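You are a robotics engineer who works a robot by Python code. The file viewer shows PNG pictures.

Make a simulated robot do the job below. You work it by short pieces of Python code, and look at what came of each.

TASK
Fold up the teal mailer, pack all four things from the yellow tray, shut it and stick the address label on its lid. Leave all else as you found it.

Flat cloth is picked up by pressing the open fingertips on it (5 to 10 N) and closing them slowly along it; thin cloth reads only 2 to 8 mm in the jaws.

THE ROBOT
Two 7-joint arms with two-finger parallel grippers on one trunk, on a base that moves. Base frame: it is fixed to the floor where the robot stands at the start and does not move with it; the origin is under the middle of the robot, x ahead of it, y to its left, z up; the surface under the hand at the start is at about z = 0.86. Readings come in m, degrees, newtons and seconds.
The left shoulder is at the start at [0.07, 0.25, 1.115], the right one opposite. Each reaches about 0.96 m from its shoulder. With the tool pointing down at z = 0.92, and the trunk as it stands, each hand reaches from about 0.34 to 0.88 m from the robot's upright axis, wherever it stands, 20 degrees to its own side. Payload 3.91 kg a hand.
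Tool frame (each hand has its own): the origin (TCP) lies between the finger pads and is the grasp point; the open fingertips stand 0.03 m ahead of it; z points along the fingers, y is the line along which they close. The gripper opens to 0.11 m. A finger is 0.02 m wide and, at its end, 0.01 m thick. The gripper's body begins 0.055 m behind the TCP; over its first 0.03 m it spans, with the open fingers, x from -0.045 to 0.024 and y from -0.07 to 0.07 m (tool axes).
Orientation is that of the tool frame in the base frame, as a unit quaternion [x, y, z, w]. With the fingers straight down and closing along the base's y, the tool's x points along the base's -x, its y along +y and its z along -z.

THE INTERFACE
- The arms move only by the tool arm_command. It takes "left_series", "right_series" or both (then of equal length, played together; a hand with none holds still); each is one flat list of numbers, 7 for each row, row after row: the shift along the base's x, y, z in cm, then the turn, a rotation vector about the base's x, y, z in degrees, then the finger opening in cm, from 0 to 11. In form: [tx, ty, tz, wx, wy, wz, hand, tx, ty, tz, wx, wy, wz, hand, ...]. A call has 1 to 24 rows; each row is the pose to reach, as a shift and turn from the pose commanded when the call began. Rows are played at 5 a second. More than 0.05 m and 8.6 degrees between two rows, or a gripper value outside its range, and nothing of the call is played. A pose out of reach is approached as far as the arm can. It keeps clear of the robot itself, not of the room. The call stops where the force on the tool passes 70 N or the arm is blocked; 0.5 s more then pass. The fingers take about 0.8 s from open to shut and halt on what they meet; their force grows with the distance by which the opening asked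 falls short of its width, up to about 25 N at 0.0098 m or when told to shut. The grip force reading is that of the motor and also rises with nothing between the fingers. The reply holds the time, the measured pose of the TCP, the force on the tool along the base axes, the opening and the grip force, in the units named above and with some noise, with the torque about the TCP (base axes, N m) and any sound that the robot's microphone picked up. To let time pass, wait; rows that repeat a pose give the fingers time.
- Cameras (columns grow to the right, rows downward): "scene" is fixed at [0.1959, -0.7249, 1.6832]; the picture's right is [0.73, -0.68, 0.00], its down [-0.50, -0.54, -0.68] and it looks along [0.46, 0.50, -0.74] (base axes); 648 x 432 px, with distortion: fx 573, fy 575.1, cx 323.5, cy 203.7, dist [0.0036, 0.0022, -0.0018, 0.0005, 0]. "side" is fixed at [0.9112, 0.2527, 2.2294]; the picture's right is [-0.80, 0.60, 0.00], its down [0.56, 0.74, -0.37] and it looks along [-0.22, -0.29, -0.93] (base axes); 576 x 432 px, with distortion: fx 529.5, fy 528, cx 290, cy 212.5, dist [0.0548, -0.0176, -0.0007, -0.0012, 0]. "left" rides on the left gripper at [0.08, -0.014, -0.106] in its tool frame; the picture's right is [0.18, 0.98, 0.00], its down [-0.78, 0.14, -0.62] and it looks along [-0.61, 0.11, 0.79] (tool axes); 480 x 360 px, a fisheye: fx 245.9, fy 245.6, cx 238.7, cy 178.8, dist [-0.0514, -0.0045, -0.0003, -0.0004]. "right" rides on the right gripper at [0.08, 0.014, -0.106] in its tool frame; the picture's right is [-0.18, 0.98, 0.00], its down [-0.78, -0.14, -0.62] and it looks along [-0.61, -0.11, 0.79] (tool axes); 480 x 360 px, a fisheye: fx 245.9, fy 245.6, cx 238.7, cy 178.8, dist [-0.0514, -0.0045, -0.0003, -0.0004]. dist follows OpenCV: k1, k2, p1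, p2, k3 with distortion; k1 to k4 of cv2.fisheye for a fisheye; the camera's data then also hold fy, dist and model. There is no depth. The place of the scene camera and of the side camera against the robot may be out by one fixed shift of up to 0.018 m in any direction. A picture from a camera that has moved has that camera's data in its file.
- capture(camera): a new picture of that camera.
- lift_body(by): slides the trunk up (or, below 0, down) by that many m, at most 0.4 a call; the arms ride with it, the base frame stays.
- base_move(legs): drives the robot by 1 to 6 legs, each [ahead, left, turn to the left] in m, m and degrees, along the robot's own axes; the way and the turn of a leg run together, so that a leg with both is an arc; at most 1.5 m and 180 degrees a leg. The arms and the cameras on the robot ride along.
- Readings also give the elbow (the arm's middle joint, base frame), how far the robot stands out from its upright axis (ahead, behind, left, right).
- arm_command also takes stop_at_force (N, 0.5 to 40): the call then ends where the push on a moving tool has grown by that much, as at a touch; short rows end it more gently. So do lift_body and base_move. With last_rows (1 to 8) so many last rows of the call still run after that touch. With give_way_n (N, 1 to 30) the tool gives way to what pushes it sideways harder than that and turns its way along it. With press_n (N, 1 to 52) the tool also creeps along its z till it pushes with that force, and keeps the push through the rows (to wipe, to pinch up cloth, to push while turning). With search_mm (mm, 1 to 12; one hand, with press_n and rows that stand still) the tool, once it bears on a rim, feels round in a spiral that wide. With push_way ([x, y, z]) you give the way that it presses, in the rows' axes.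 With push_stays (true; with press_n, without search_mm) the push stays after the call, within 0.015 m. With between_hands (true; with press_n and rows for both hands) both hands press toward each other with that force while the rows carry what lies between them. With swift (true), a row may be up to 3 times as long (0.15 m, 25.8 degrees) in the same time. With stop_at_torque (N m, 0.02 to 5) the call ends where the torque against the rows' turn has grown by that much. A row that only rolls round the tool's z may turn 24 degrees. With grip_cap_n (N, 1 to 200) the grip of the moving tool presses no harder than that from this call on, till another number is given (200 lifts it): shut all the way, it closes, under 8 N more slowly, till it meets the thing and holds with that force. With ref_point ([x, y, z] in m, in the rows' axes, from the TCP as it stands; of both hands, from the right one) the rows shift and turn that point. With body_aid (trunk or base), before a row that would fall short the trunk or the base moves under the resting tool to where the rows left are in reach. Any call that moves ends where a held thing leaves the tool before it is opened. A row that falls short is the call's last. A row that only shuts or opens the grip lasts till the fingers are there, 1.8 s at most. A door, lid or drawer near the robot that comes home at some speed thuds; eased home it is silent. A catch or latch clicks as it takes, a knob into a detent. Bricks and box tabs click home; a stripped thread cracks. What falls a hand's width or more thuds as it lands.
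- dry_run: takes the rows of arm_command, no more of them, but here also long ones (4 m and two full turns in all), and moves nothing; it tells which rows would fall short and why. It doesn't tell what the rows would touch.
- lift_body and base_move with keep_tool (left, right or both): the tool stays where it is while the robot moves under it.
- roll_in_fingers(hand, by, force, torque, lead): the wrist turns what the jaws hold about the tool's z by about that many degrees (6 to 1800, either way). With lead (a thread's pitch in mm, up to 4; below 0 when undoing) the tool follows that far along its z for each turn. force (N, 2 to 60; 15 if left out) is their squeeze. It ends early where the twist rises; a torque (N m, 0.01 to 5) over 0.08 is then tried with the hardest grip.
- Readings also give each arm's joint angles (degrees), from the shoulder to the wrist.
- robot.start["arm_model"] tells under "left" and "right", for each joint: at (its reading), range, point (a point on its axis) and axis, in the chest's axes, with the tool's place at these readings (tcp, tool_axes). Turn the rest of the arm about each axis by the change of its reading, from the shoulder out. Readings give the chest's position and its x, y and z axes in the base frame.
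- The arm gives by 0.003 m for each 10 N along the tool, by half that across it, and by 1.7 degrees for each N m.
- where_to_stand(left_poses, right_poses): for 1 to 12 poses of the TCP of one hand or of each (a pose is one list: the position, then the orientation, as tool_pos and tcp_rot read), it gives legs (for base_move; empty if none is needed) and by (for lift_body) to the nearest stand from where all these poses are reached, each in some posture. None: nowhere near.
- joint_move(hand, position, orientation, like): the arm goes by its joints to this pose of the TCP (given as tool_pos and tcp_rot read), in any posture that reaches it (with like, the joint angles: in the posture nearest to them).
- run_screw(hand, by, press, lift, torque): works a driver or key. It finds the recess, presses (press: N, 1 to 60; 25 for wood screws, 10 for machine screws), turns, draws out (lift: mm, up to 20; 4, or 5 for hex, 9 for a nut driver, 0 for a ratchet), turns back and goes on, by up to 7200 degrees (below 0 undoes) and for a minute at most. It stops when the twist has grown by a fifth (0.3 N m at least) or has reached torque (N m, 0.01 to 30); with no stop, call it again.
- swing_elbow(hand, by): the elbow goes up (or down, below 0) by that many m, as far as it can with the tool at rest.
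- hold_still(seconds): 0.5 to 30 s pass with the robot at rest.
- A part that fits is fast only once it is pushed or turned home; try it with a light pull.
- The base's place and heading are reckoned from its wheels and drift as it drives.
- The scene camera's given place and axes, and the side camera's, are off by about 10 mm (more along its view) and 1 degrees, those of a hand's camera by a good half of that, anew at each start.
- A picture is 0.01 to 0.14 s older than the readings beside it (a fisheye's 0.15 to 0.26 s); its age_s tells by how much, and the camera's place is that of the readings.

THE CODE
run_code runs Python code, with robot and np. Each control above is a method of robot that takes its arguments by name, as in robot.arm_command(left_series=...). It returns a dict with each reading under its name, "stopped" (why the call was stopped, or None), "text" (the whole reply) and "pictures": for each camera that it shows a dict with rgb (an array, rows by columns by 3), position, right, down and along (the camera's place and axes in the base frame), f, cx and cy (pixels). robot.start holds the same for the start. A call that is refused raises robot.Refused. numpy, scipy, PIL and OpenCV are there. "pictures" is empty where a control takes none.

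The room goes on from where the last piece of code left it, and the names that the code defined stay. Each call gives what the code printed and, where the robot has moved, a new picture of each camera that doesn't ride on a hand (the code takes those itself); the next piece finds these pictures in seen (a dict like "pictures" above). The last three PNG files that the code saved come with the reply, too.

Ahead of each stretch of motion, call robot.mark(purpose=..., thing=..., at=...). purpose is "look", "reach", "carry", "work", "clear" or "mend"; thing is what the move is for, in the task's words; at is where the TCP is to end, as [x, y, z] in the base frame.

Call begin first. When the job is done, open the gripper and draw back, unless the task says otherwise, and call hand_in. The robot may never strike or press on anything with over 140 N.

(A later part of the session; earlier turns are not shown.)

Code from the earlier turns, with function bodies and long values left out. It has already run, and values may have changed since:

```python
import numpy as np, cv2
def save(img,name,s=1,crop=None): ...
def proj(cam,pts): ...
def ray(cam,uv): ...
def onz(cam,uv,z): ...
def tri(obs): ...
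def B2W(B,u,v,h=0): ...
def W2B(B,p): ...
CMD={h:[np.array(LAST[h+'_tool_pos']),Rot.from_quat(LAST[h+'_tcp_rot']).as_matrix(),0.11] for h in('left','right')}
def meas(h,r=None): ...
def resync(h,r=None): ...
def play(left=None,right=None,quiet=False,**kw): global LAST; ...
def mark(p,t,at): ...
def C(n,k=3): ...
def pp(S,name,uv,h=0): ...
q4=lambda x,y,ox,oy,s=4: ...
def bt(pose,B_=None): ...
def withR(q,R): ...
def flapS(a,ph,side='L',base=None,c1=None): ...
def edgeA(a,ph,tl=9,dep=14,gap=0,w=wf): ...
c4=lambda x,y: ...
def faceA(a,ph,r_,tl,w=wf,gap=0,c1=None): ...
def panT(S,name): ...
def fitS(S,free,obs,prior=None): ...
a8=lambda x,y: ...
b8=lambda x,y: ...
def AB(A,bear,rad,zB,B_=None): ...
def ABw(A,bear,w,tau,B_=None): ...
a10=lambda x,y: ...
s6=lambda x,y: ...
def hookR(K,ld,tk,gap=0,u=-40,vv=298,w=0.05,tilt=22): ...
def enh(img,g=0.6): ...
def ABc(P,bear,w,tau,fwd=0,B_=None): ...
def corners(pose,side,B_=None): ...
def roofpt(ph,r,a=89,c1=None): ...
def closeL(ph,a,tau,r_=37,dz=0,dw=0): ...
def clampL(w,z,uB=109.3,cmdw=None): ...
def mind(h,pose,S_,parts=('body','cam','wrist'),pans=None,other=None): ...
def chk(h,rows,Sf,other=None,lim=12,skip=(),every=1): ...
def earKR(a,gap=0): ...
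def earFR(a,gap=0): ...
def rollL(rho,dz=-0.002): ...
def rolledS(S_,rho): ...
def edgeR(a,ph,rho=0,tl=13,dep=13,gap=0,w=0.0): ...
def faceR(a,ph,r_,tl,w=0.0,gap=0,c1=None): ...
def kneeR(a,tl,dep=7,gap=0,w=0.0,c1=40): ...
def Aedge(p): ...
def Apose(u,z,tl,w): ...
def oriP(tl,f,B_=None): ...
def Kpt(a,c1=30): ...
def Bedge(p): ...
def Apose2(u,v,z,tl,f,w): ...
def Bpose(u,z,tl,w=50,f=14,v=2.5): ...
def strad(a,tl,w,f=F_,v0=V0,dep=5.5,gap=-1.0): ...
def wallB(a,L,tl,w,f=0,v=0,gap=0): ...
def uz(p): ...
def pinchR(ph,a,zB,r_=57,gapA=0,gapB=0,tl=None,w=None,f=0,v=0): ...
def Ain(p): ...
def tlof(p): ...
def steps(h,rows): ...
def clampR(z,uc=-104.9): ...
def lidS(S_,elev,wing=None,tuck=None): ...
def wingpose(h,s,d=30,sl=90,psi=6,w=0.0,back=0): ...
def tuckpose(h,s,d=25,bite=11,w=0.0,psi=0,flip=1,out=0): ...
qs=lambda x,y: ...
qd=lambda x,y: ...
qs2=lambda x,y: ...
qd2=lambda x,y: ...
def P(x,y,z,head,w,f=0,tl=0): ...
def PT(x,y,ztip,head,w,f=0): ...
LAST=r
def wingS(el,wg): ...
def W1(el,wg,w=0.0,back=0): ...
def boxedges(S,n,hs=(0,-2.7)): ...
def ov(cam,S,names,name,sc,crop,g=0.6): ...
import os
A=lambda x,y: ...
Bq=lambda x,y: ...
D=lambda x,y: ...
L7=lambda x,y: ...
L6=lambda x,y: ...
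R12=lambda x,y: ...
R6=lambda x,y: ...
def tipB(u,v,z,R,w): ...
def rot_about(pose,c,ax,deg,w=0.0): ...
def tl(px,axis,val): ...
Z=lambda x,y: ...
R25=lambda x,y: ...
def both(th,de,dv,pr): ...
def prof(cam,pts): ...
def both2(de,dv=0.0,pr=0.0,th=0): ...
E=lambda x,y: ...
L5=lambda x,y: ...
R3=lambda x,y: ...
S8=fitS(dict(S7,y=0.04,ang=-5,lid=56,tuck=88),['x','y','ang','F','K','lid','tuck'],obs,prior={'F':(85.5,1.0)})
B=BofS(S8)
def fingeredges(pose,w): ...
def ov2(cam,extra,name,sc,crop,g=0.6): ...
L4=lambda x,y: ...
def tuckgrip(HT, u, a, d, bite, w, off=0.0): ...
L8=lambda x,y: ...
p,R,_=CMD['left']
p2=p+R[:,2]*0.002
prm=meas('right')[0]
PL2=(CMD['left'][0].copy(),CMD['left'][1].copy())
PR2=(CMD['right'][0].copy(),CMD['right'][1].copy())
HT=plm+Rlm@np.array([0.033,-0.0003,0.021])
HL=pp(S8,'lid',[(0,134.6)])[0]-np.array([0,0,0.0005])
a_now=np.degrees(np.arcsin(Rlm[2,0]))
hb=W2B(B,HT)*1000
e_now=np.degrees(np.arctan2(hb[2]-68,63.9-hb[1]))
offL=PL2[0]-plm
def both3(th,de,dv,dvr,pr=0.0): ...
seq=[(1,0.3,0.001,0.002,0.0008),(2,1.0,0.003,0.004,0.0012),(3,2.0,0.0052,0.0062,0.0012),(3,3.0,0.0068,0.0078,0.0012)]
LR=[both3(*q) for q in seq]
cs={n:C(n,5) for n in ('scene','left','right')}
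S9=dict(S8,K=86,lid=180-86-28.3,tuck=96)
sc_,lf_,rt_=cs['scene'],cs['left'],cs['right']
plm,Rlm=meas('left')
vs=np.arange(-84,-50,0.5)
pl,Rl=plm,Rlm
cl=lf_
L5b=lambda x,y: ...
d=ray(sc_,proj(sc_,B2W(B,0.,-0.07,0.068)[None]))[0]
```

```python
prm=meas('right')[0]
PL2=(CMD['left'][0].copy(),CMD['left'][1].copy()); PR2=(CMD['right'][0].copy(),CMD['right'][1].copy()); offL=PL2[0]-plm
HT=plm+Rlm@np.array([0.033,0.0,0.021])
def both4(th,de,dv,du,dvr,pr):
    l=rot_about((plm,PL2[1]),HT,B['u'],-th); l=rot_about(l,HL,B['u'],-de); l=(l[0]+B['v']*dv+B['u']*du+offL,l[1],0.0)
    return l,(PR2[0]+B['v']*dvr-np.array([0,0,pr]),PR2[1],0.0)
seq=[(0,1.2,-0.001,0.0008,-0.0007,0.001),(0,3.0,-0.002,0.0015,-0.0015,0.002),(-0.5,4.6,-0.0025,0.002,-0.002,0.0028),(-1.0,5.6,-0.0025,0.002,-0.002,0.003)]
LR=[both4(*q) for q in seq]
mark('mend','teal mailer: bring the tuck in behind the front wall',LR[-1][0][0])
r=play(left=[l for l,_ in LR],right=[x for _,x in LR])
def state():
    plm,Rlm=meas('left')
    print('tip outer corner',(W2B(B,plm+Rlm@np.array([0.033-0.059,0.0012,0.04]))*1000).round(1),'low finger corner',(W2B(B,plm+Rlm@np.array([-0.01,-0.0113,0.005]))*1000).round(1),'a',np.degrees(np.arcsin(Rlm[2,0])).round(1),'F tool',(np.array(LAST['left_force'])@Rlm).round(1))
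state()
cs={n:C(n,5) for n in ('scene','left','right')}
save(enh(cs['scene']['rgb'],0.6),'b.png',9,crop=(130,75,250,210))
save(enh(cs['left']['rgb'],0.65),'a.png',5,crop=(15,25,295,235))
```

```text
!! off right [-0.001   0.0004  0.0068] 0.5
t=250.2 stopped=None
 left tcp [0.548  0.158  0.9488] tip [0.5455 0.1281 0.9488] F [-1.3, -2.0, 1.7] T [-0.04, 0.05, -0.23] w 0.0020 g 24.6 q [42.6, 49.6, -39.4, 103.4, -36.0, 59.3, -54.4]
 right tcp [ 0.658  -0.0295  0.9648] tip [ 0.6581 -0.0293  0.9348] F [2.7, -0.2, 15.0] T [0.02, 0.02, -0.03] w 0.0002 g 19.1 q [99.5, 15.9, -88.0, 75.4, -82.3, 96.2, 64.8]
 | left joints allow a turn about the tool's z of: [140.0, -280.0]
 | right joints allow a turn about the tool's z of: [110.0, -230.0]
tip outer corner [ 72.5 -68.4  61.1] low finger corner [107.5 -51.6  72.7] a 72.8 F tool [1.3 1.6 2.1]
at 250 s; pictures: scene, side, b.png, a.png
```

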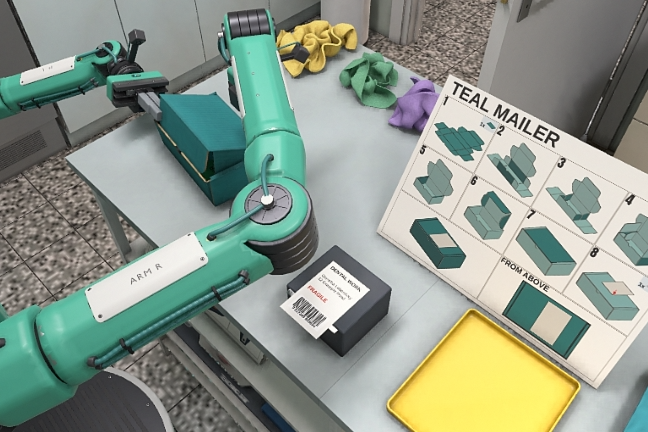

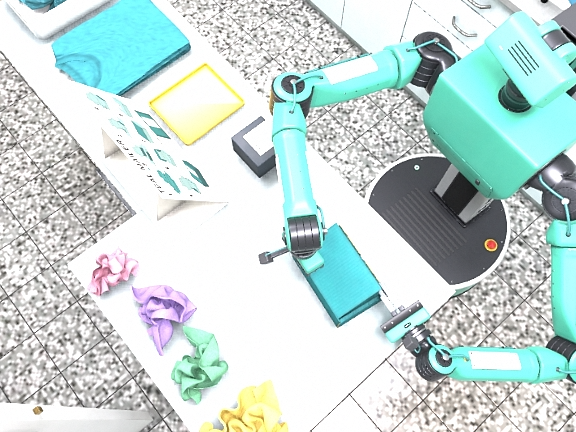

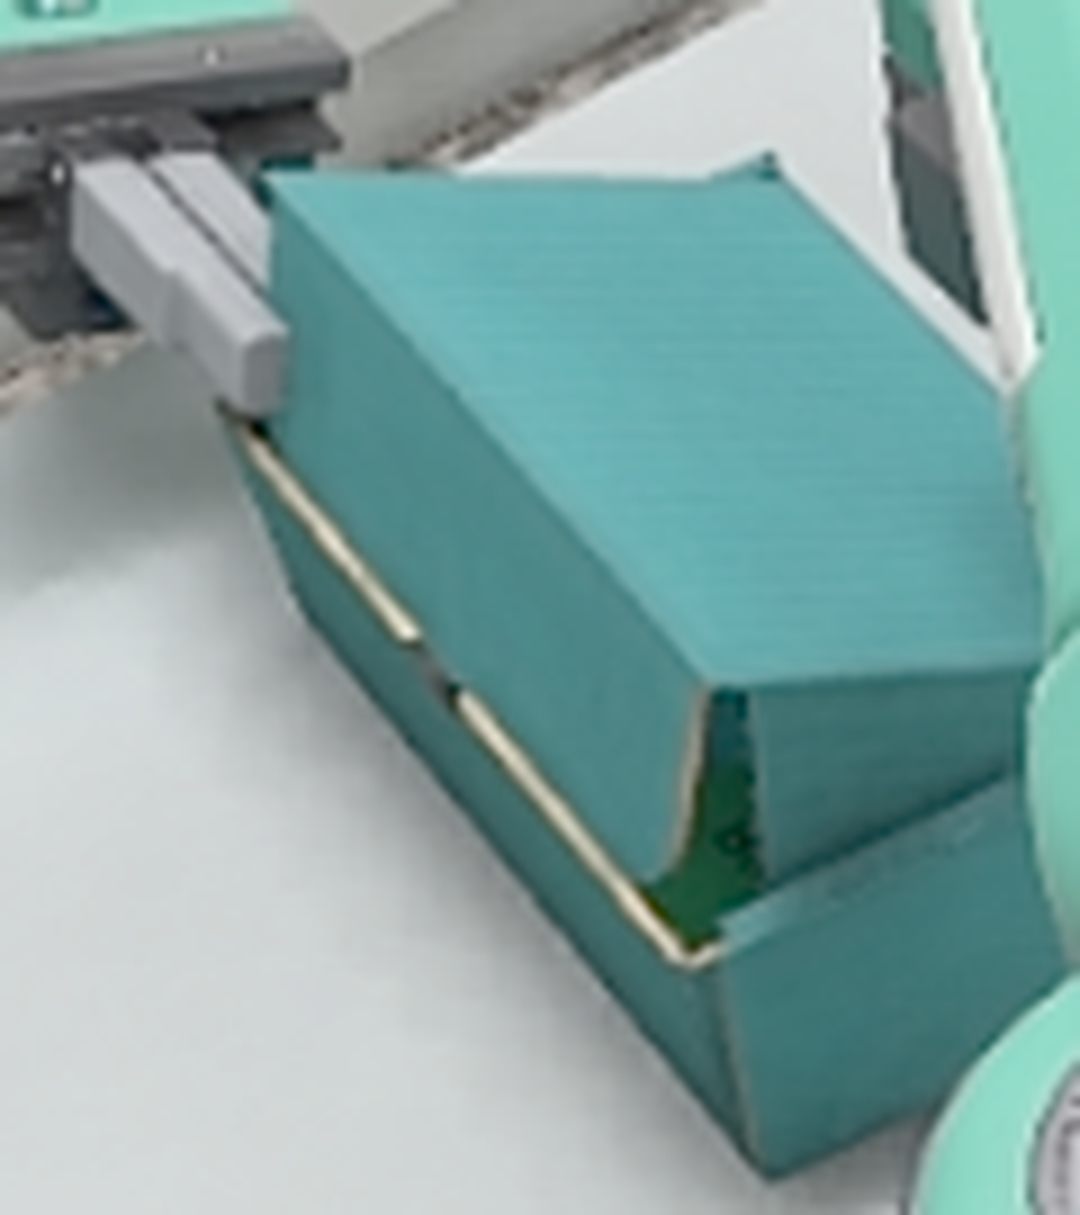

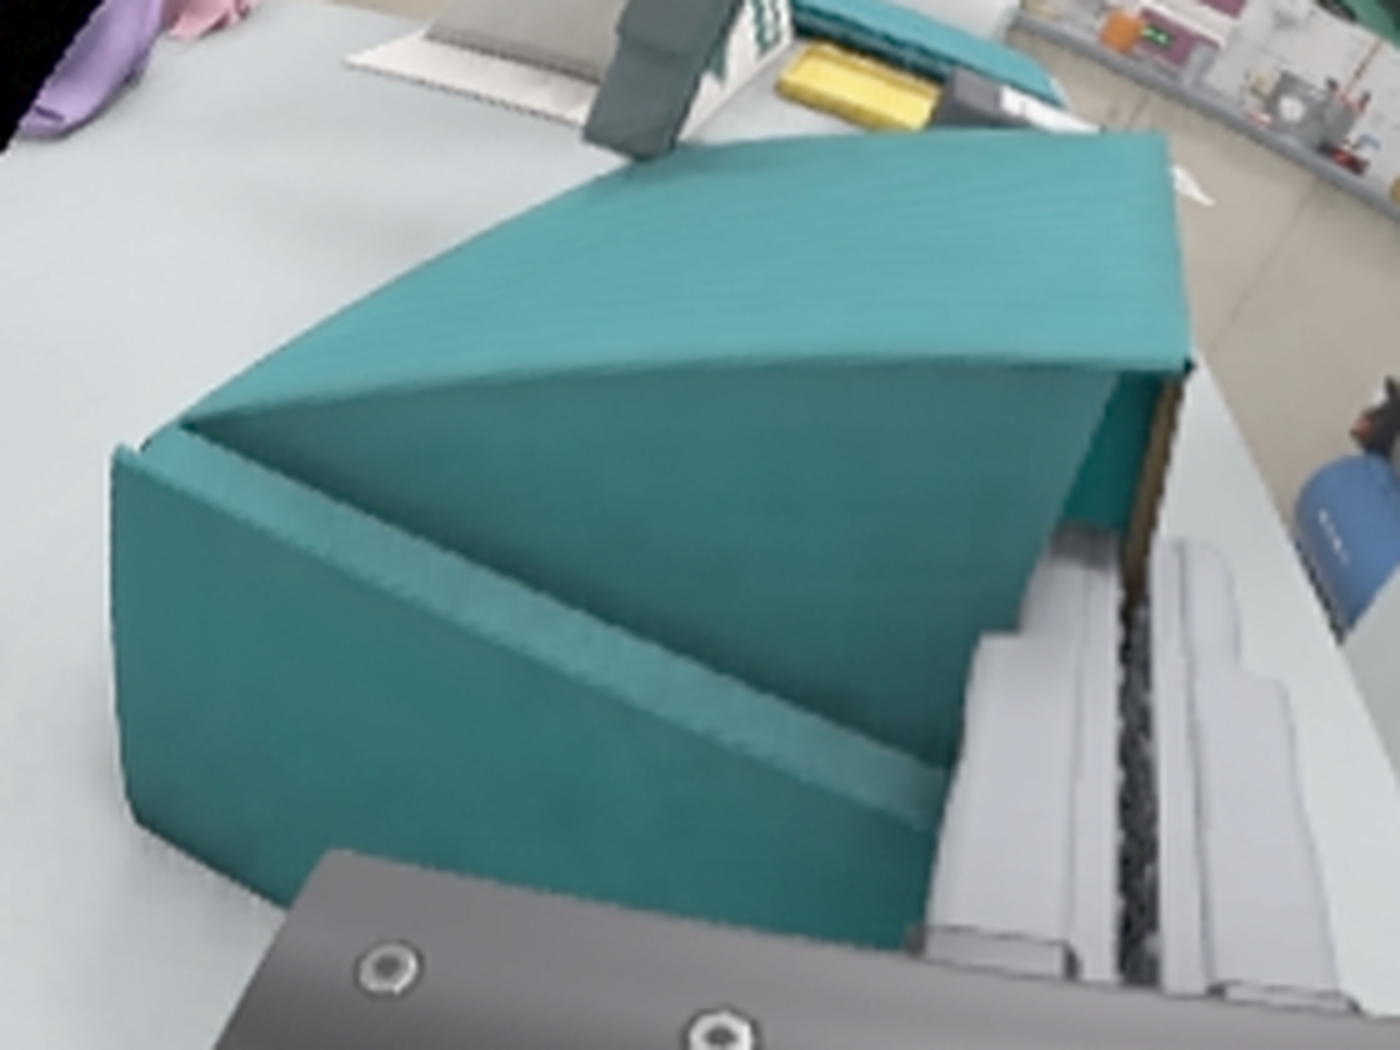

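```python
plm,Rlm=meas('left'); PL2=(CMD['left'][0].copy(),CMD['left'][1].copy()); offL=PL2[0]-plm; print(offL)
HT=plm+Rlm@np.array([0.033,0.0,0.021])
rows=[both4(th,de,0,du,0,0)[0] for th,de,du in ((-0.3,0.6,-0.0003),(-0.6,1.2,-0.0006),(-0.9,1.8,-0.0006),(-1.0,2.3,-0.0006))]
r=play(left=rows,stop_at_force=4)
state()
cs={n:C(n,5) for n in ('scene','left')}
save(enh(cs['scene']['rgb'],0.6),'b.png',9,crop=(130,75,250,210))
save(enh(cs['left']['rgb'],0.65),'a.png',8,crop=(185,80,285,215))
```

```text
[-0.00118023 -0.00104392 -0.00031657]
t=251.3 stopped=stopped in row 3 (left hand): the force on the tool changed by as much as was asked; the commanded pose now lies on the row's line, as far along as the tool got
 left tcp [0.5489 0.1559 0.9492] tip [0.5463 0.126  0.9493] F [-0.5, -1.2, 0.2] T [-0.16, 0.04, -0.05] w 0.0020 g 25.1 q [42.5, 49.4, -39.2, 103.3, -35.9, 59.6, -54.8]
 right tcp [ 0.6585 -0.0291  0.9652] tip [ 0.6585 -0.0289  0.9352] F [0.5, 0.2, 0.1] T [0.02, -0.02, 0.0] w 0.0002 g 19.2 q [99.6, 15.9, -88.0, 75.4, -82.3, 96.4, 64.9]
 | left joints allow a turn about the tool's z of: [140.0, -290.0]
 | stopped in row 3 (left hand): the force on the tool changed by as much as was asked; the commanded pose now lies on the row's line, as far along as the tool got
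tip outer corner [ 70.4 -67.4  61.6] low finger corner [105.4 -50.5  73.2] a 73.1 F tool [0.1 0.4 1.2]
at 251 s; pictures: scene, side, b.png, a.png
```

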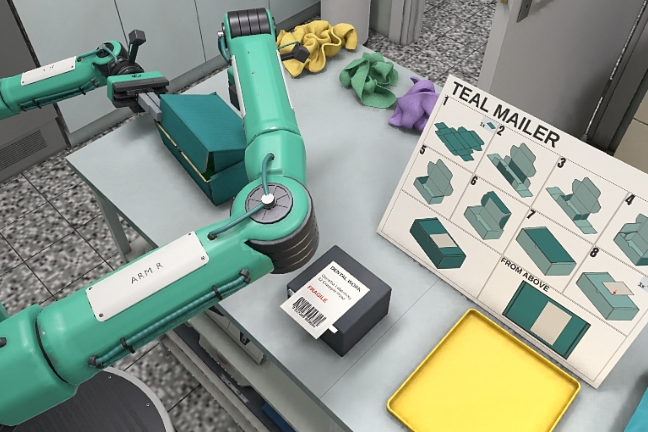

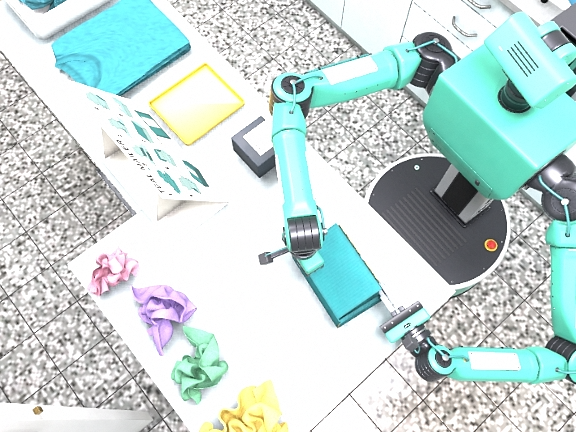

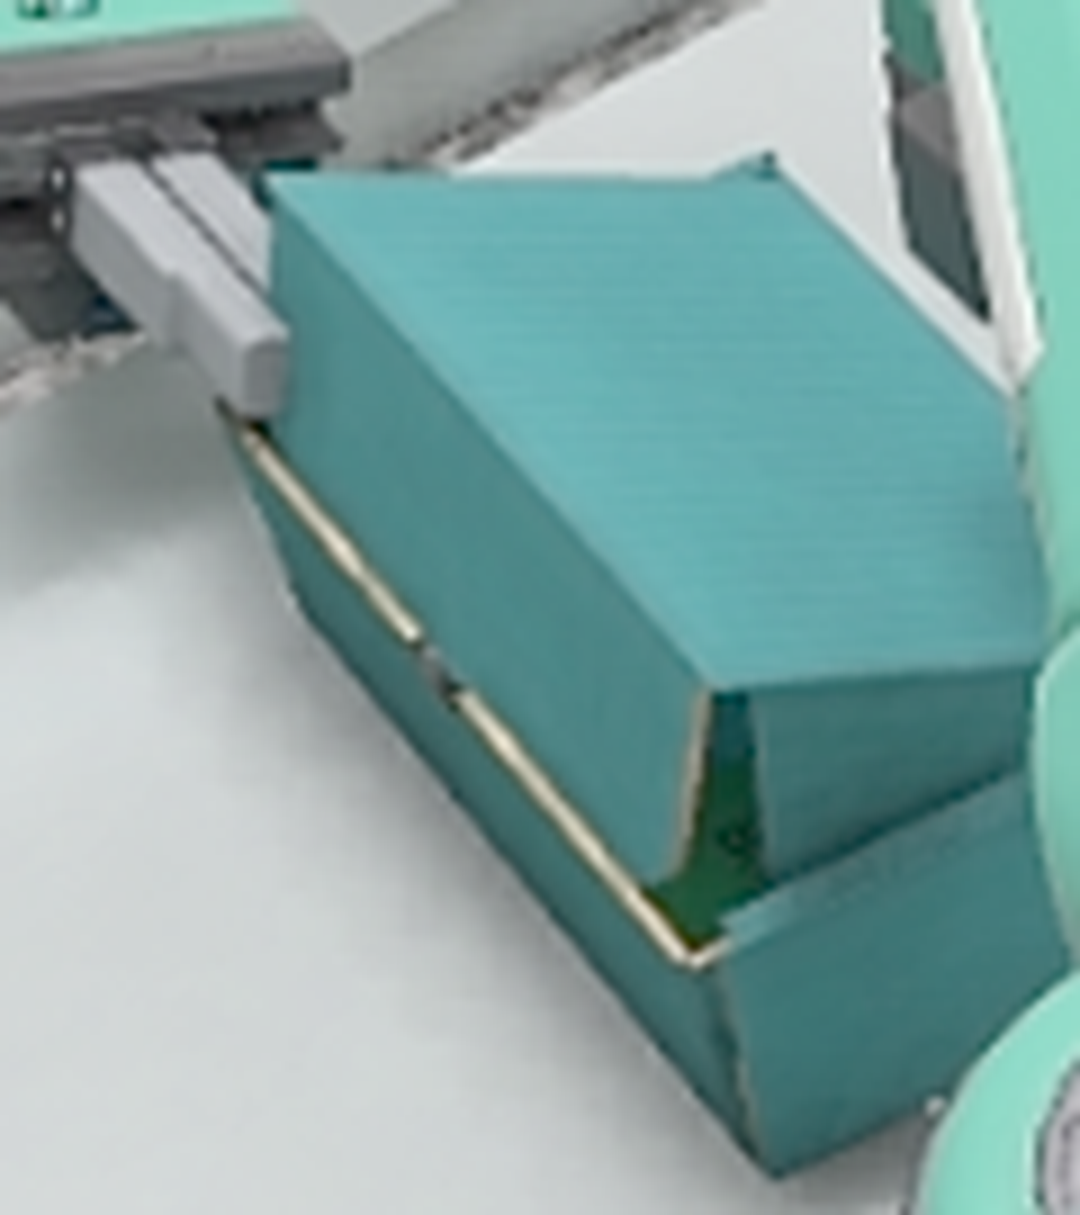

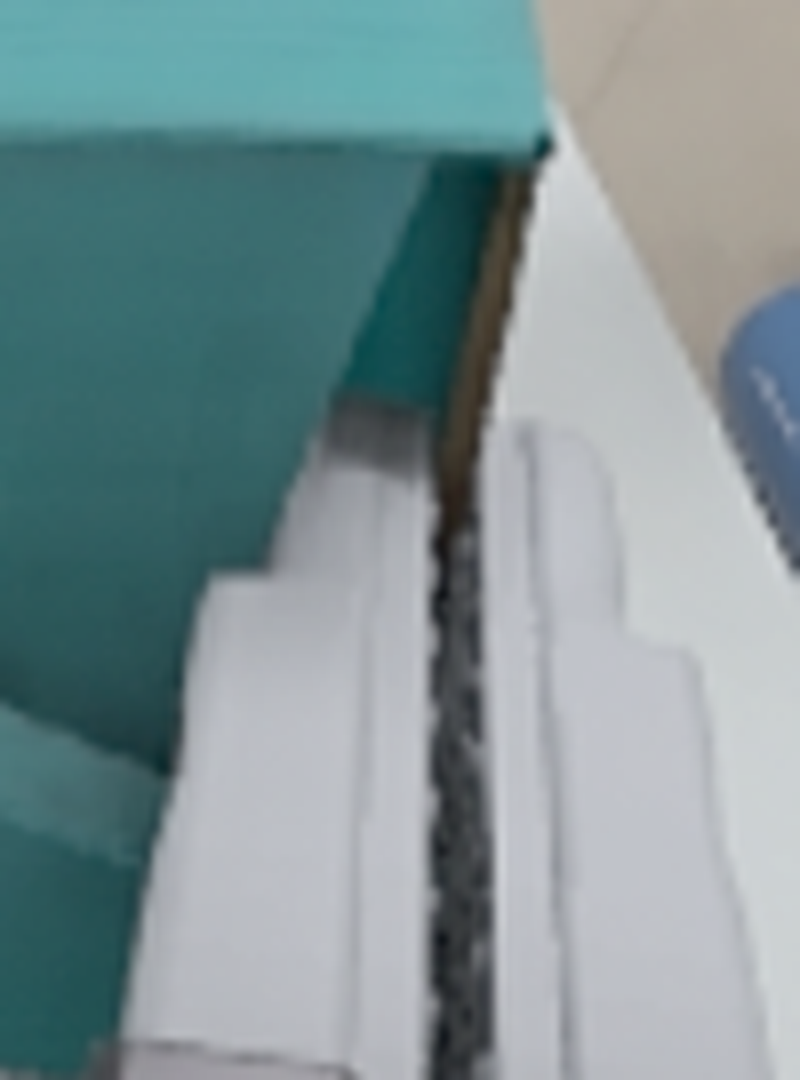

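```python
resync('left'); resync('right'); CMD['left'][2]=0.0; CMD['right'][2]=0.0
pr,Rr,_=CMD['right']; pl,Rl,_=CMD['left']; yo=Rl[:,1]
rr=[(pr+np.array([-0.0005,0,-0.004]),Rr,0.0),(pr+np.array([-0.001,0,-0.008]),Rr,0.0)]
rr+=[rr[-1]]*3
ll=[(pl,Rl,0.0),(pl,Rl,0.0),(pl+yo*0.0032,Rl,0.008),(pl+yo*0.0032,Rl,0.008),(pl+yo*0.0032,Rl,0.008)]
mark('clear','teal mailer: let go of the tuck',ll[-1][0]-Rl[:,2]*0.03)
r=play(left=ll,right=rr)
state(); print(r.get('left_mean force'),r.get('right_mean force'))
cs={n:C(n,5) for n in ('scene','left')}
save(enh(cs['scene']['rgb'],0.6),'b.png',9,crop=(130,75,250,210))
save(enh(cs['left']['rgb'],0.65),'a.png',8,crop=(185,80,285,215))
```

```text
!! off right [ 0.0019 -0.0014  0.008 ] 0.3
t=252.3 stopped=None
 left tcp [0.5462 0.1577 0.9495] tip [0.5438 0.1278 0.9495] F [3.7, -1.8, -1.0] T [-0.01, 0.03, 0.05] w 0.0089 g 1.5 q [42.2, 49.9, -39.1, 104.1, -36.2, 58.9, -54.8]
 right tcp [ 0.6594 -0.0305  0.9652] tip [ 0.6595 -0.0302  0.9352] F [0.3, 0.8, 16.9] T [0.08, 0.17, 0.02] w 0.0002 g 18.8 q [99.4, 16.1, -87.9, 75.6, -82.3, 96.1, 64.9]
 | left joints allow a turn about the tool's z of: [140.0, -290.0]
 | right joints allow a turn about the tool's z of: [110.0, -230.0]
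tip outer corner [ 72.1 -69.9  61.7] low finger corner [107.  -53.3  73.5] a 73.3 F tool [ 0.1 -4.   1.5]
[3.01, -2.04, -0.7] [0.47, 0.74, 16.94]
at 252 s; pictures: scene, side, b.png, a.png
```

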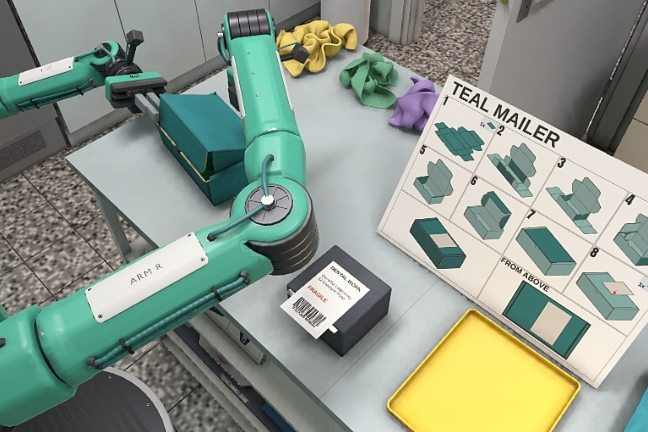

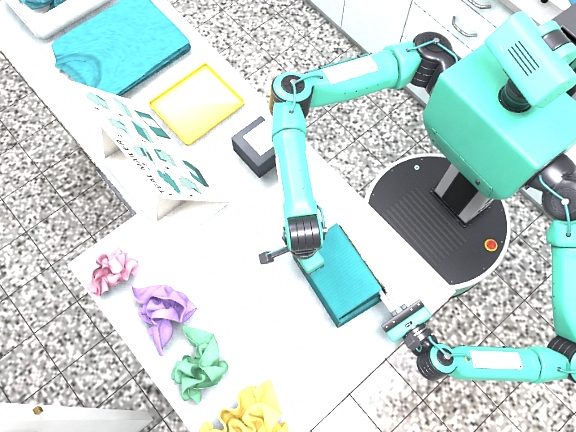

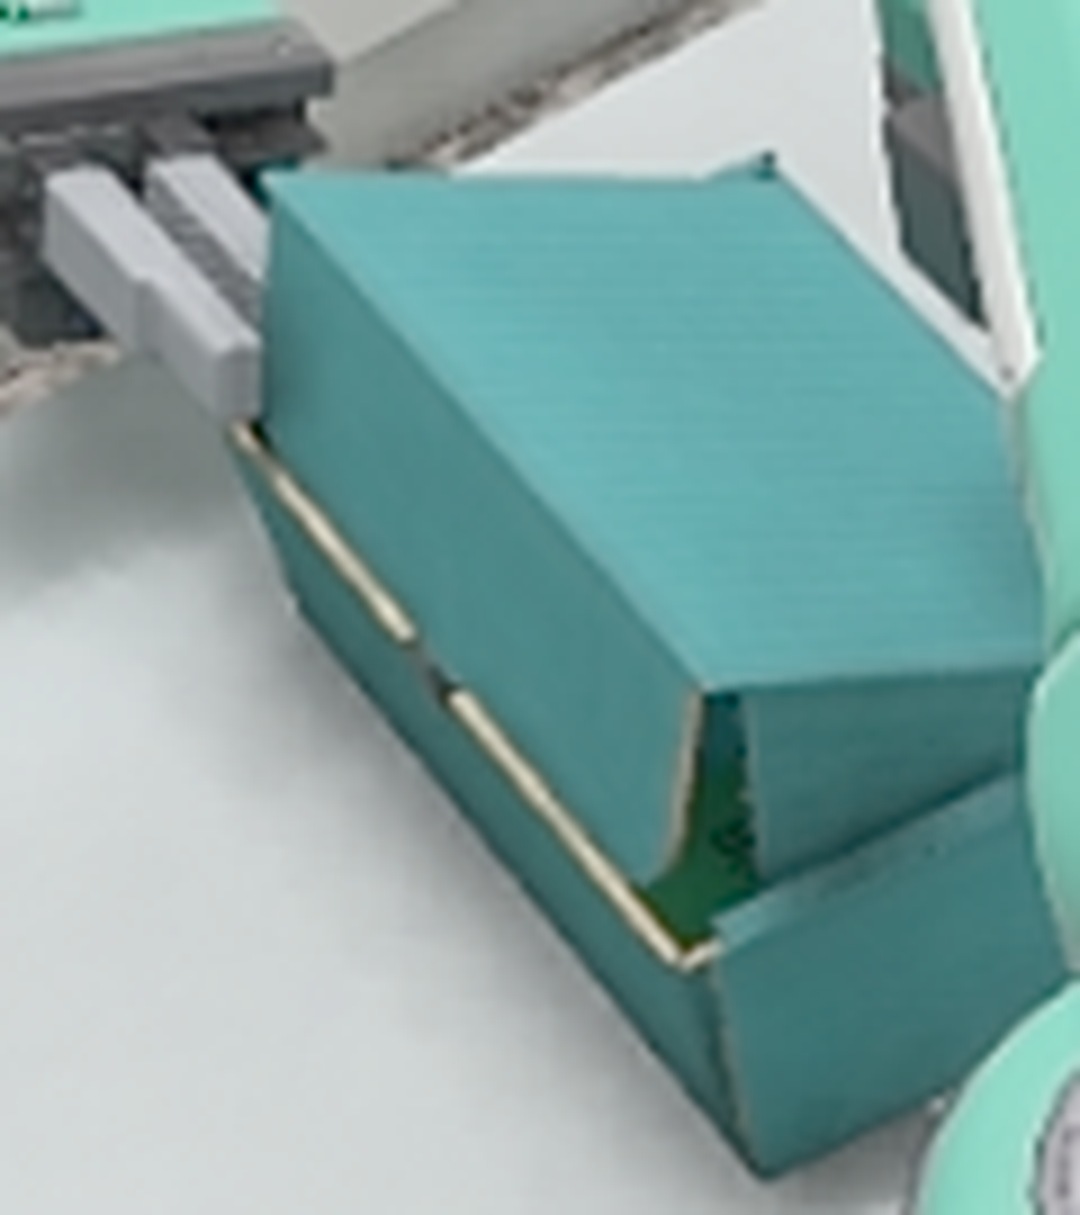

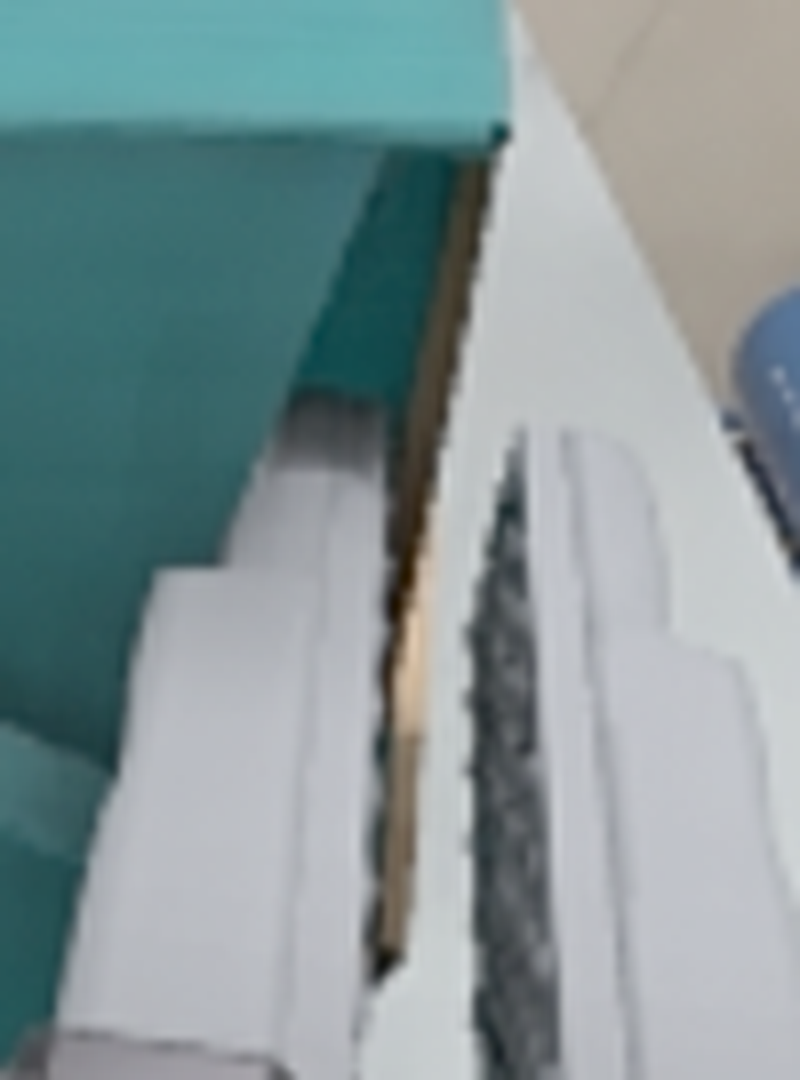

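```python
p,R,w=CMD['left']; u_=B['u']
rows=[(p-yo*s+u_*d,R,0.008) for s,d in ((0.0008,0.001),(0.001,0.005),(0.001,0.011),(0.0005,0.018),(0.0,0.025))]
r=play(left=rows)
state()
cs={n:C(n,5) for n in ('scene','left')}
save(enh(cs['scene']['rgb'],0.6),'b.png',9,crop=(115,65,250,210))
save(enh(cs['left']['rgb'],0.65),'a.png',5,crop=(35,25,295,235))
```

```text
t=253.8 stopped=None
 left tcp [0.5464 0.1827 0.9492] tip [0.544  0.1528 0.9492] F [0.2, 0.1, -1.1] T [0.01, 0.0, -0.03] w 0.0079 g 0.1 q [41.2, 51.5, -37.4, 102.5, -34.4, 61.9, -56.2]
 right tcp [ 0.6594 -0.0304  0.9652] tip [ 0.6594 -0.0301  0.9352] F [1.0, 1.1, 16.4] T [0.03, 0.15, -0.03] w 0.0002 g 18.6 q [99.4, 16.1, -87.9, 75.5, -82.3, 96.1, 64.9]
 | left joints allow a turn about the tool's z of: [140.0, -280.0]
tip outer corner [ 97.  -71.7  61.4] low finger corner [132.  -55.1  73.2] a 73.3 F tool [-1.  -0.5 -0.1]
at 254 s; pictures: scene, side, b.png, a.png
```

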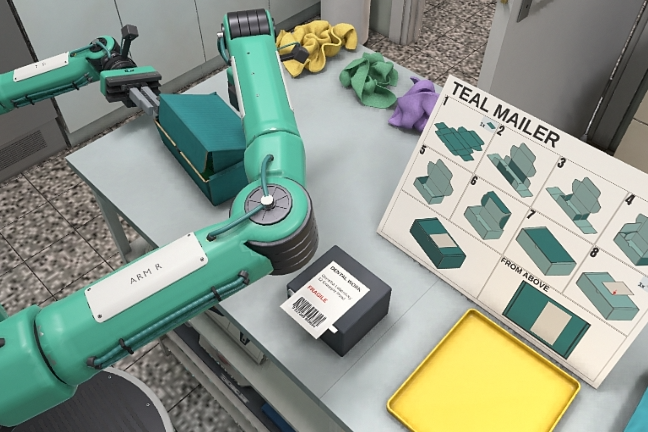

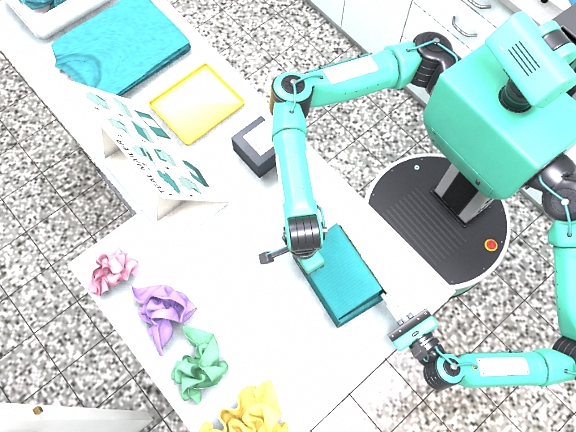

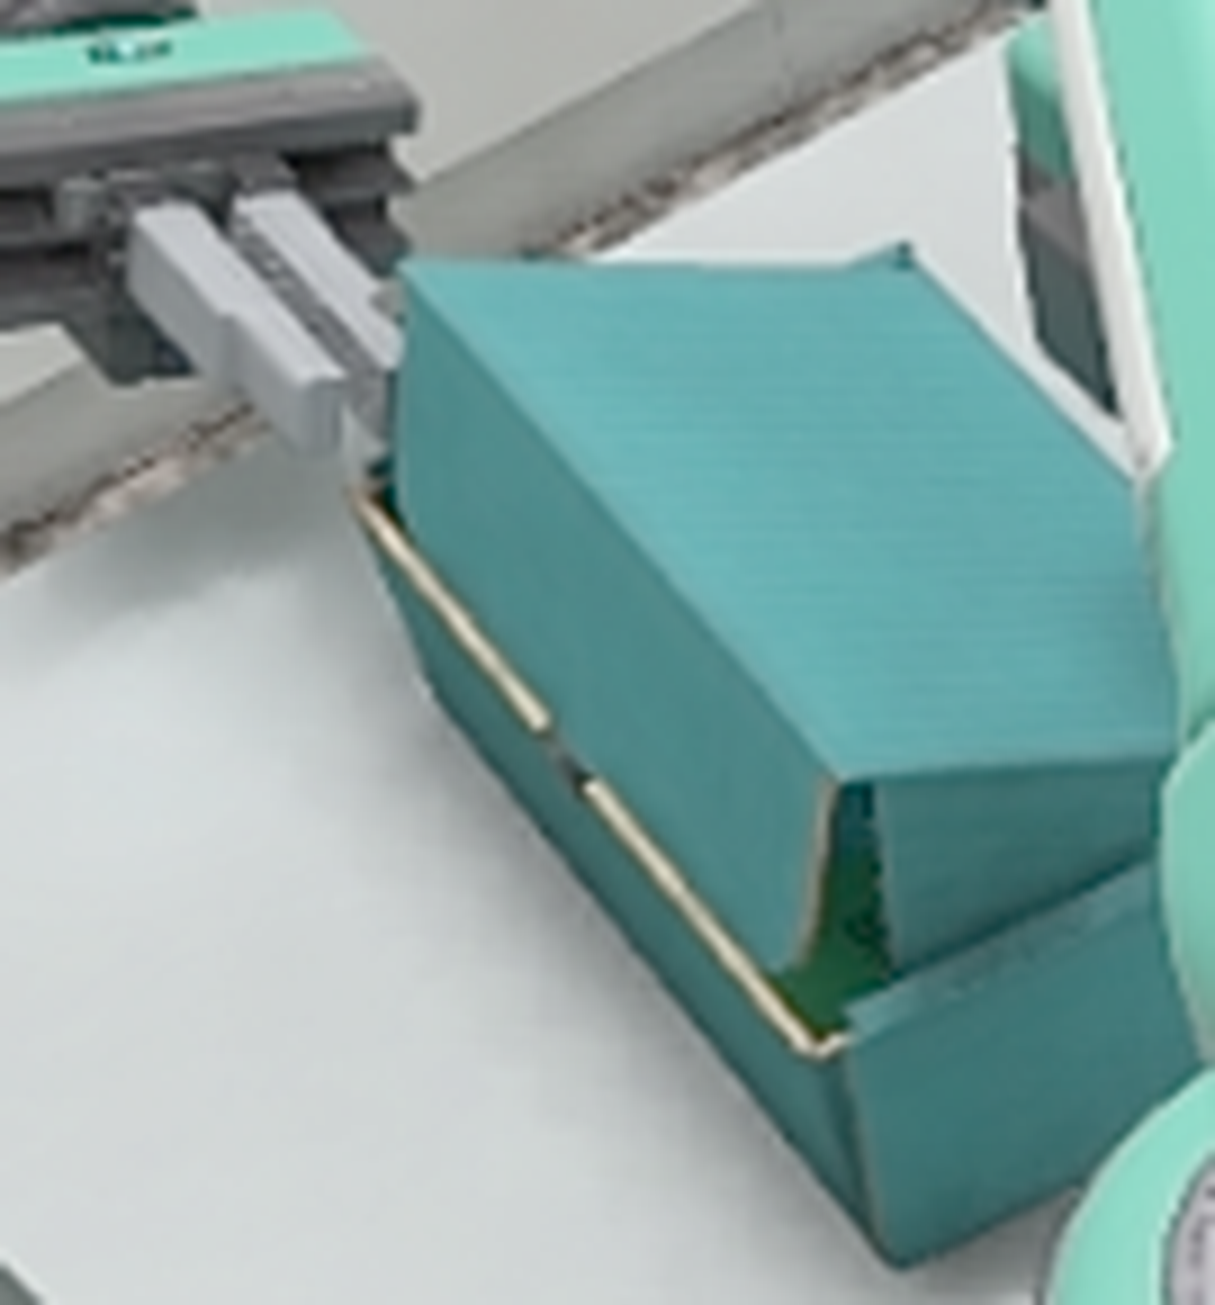

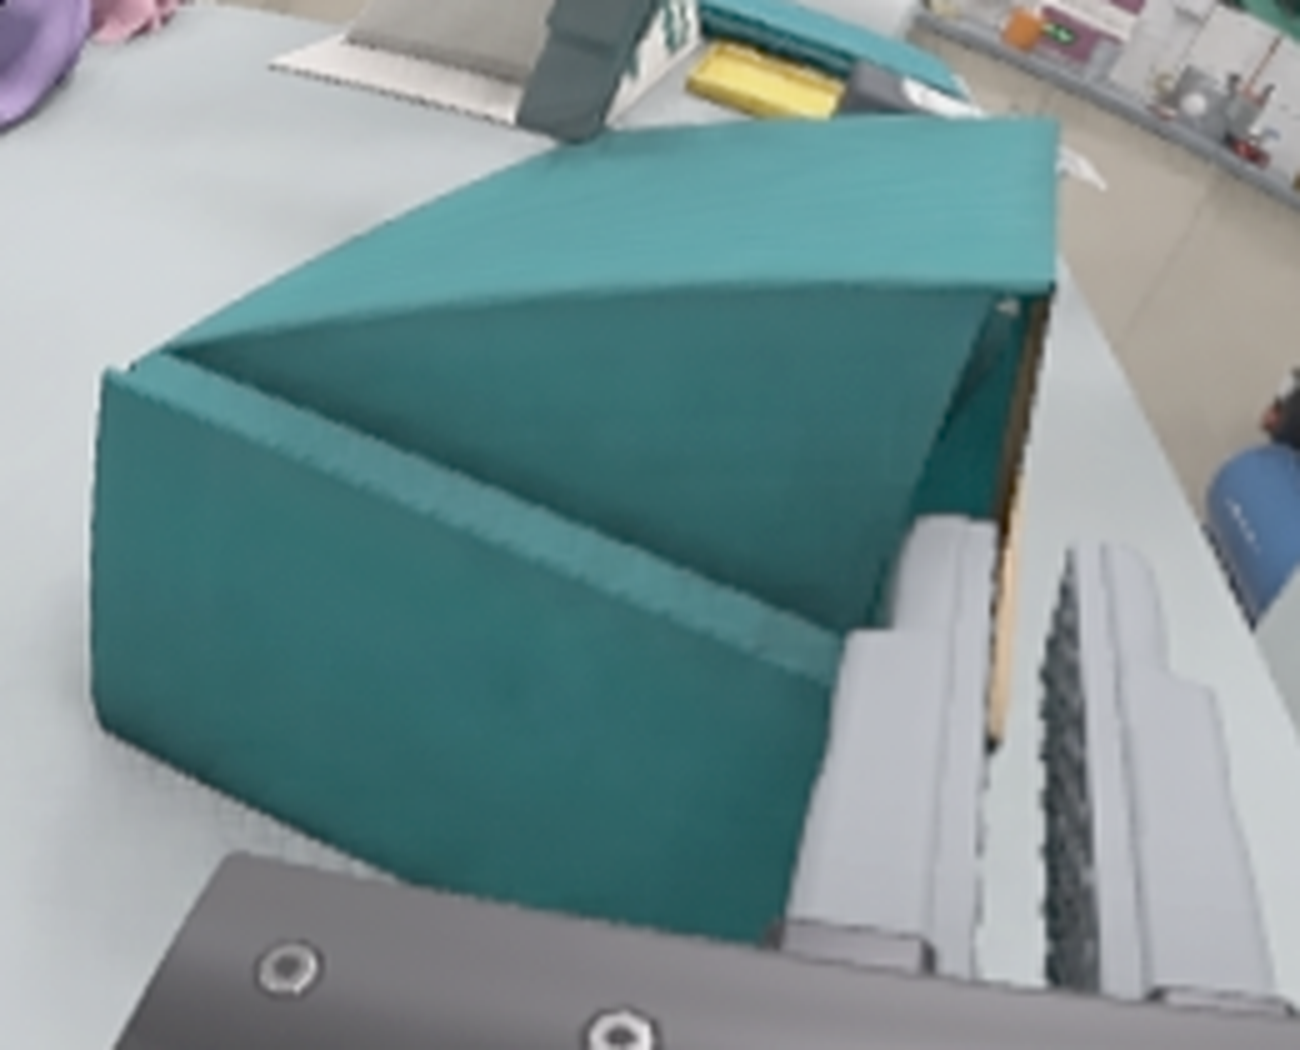

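```python
cs={n:C(n,8) for n in ('scene','side','right')}
save(cs['scene']['rgb'],'a.png',9,crop=(270,235,400,365))
save(enh(cs['side']['rgb'],2.5),'b.png',12,crop=(220,105,310,185))
save(cs['right']['rgb'],'c.png',6,crop=(380,90,480,260))
```

```text
at 254 s; pictures: a.png, b.png, c.png
```

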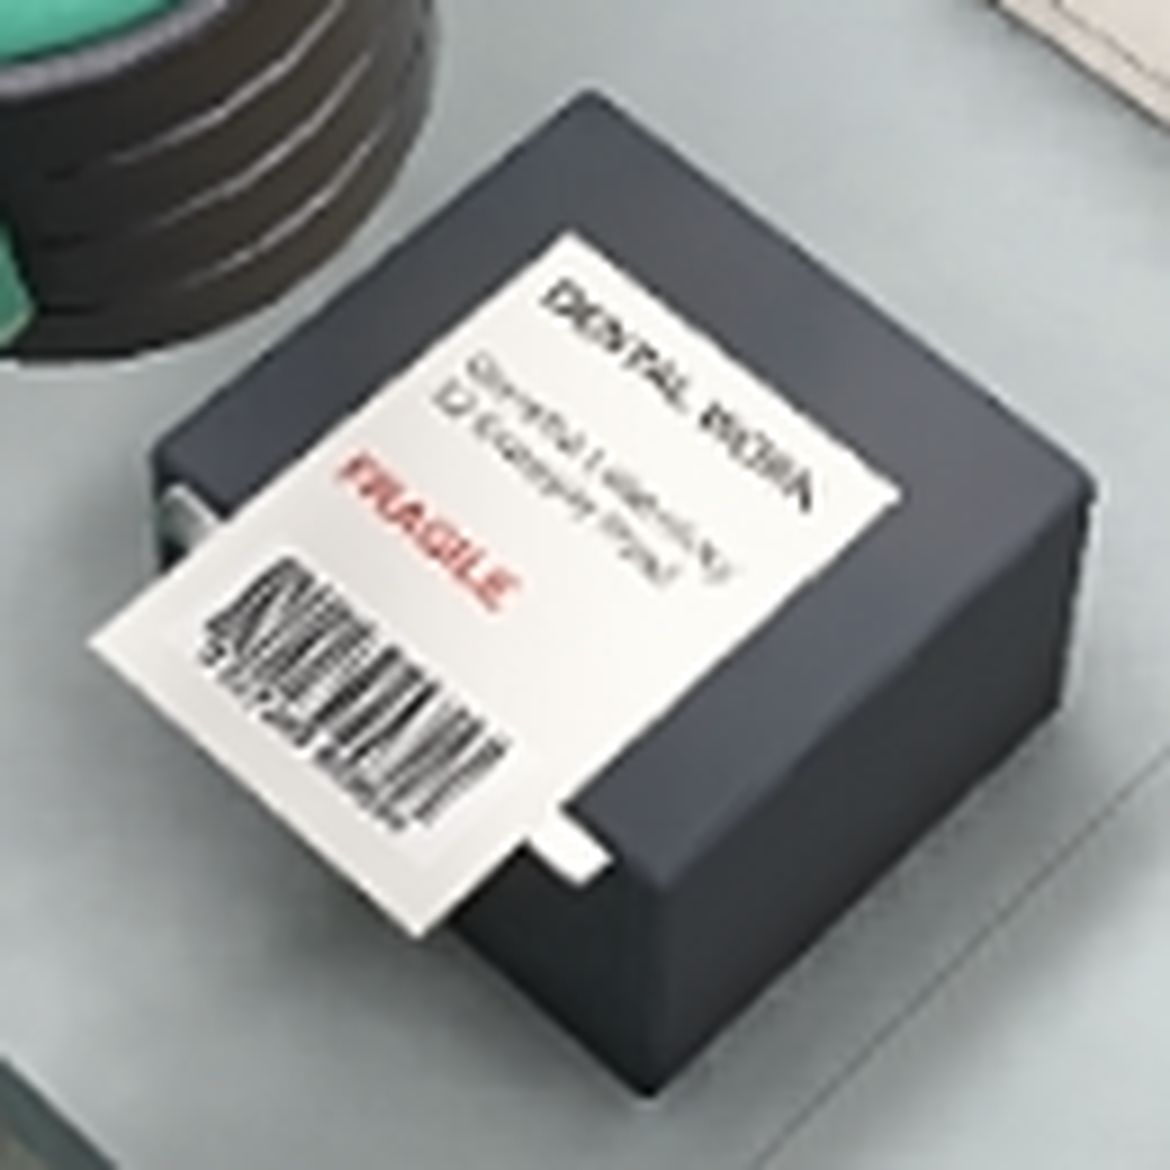

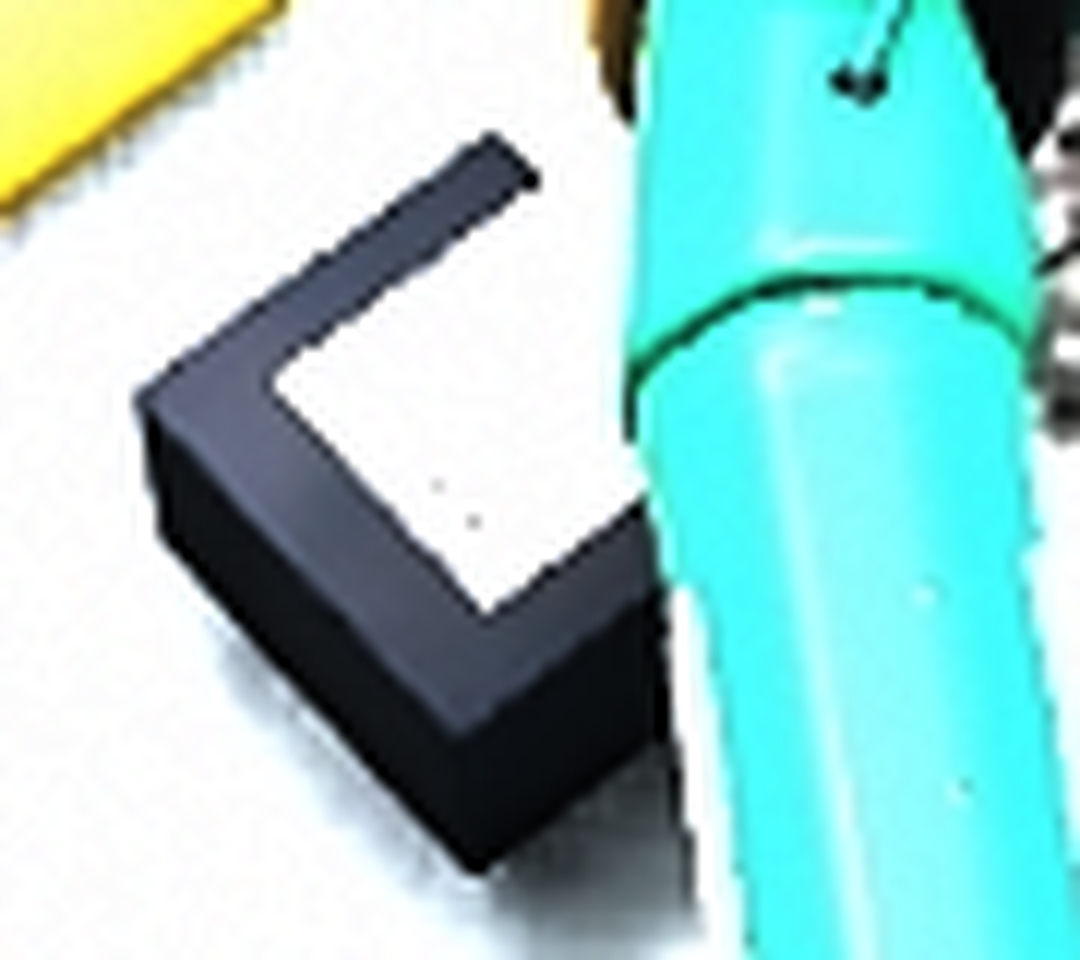

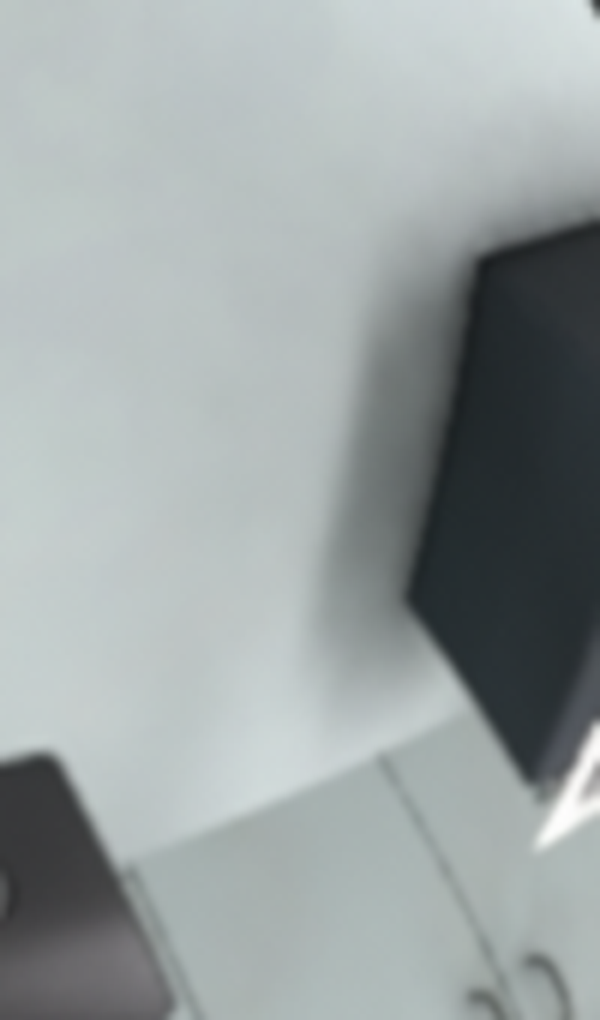

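```python
SA=lambda x,y:q4(x,y,270,235,9); SD=lambda x,y:q4(x,y,220,105,12); RC=lambda x,y:q4(x,y,380,90,6)
sc_,sd_,rt_=cs['scene'],cs['side'],cs['right']
for n,o in dict(far_left=[(sc_,SA(568,232)),(sd_,SD(487,617))],far_right=[(sc_,SA(902,492)),(sd_,SD(270,383))],near_left=[(sc_,SA(86,641)),(rt_,RC(533,853))],
                d_farleft=[(sc_,SA(592,88)),(sd_,SD(455,745))],d_farright=[(sc_,SA(1098,482)),(sd_,SD(133,400))],d_nearright=[(sc_,SA(662,890)),(sd_,SD(493,130))]).items():
    p,res=tri([(c,np.array(q)) for c,q in o]); print(n,p.round(4),np.round(res,4))
for z in (0.930,0.933,0.936):
    print(z,{n:onz(sc_,np.array(SA(*q)),z).reshape(-1).round(4).tolist() for n,q in dict(FL=(568,232),FR=(902,492),NL=(86,641),NR=(417,940),barR=(577,885),barR2=(610,857),dNL=(152,452),dNR=(662,890)).items()})
print(onz(sc_,np.array(SA(648,1100)),0.8605))
```

```text
far_left [ 0.5635 -0.3361  0.9339] [0.0003 0.0003]
far_right [ 0.5678 -0.4136  0.9355] [0.0006 0.0006]
near_left [ 0.4487 -0.3437  0.9352] [0.0005 0.0005]
d_farleft [ 0.5884 -0.3151  0.9329] [0.0001 0.0001]
d_farright [ 0.595  -0.4319  0.9311] [0.0005 0.0005]
d_nearright [ 0.4874 -0.4386  0.9332] [0.0001 0.0001]
0.93 {'FL': [0.5652, -0.3338, 0.93], 'FR': [0.5701, -0.4109, 0.93], 'NL': [0.4503, -0.3407, 0.93], 'NR': [0.4542, -0.4177, 0.93], 'barR': [0.4794, -0.4277, 0.93], 'barR2': [0.4867, -0.4276, 0.93], 'dNL': [0.482, -0.3197, 0.93], 'dNR': [0.4888, -0.4375, 0.93]}
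0.933 {'FL': [0.5637, -0.3354, 0.933], 'FR': [0.5686, -0.4122, 0.933], 'NL': [0.4492, -0.3422, 0.933], 'NR': [0.4531, -0.419, 0.933], 'barR': [0.4783, -0.4289, 0.933], 'barR2': [0.4855, -0.4288, 0.933], 'dNL': [0.4808, -0.3213, 0.933], 'dNR': [0.4876, -0.4386, 0.933]}
0.936 {'FL': [0.5622, -0.337, 0.936], 'FR': [0.5671, -0.4134, 0.936], 'NL': [0.4482, -0.3437, 0.936], 'NR': [0.4521, -0.4202, 0.936], 'barR': [0.4771, -0.4301, 0.936], 'barR2': [0.4843, -0.43, 0.936], 'dNL': [0.4796, -0.323, 0.936], 'dNR': [0.4864, -0.4397, 0.936]}
[[ 0.48771669 -0.43792961  0.8605    ]]
at 254 s; pictures: none, as the robot has not moved
```

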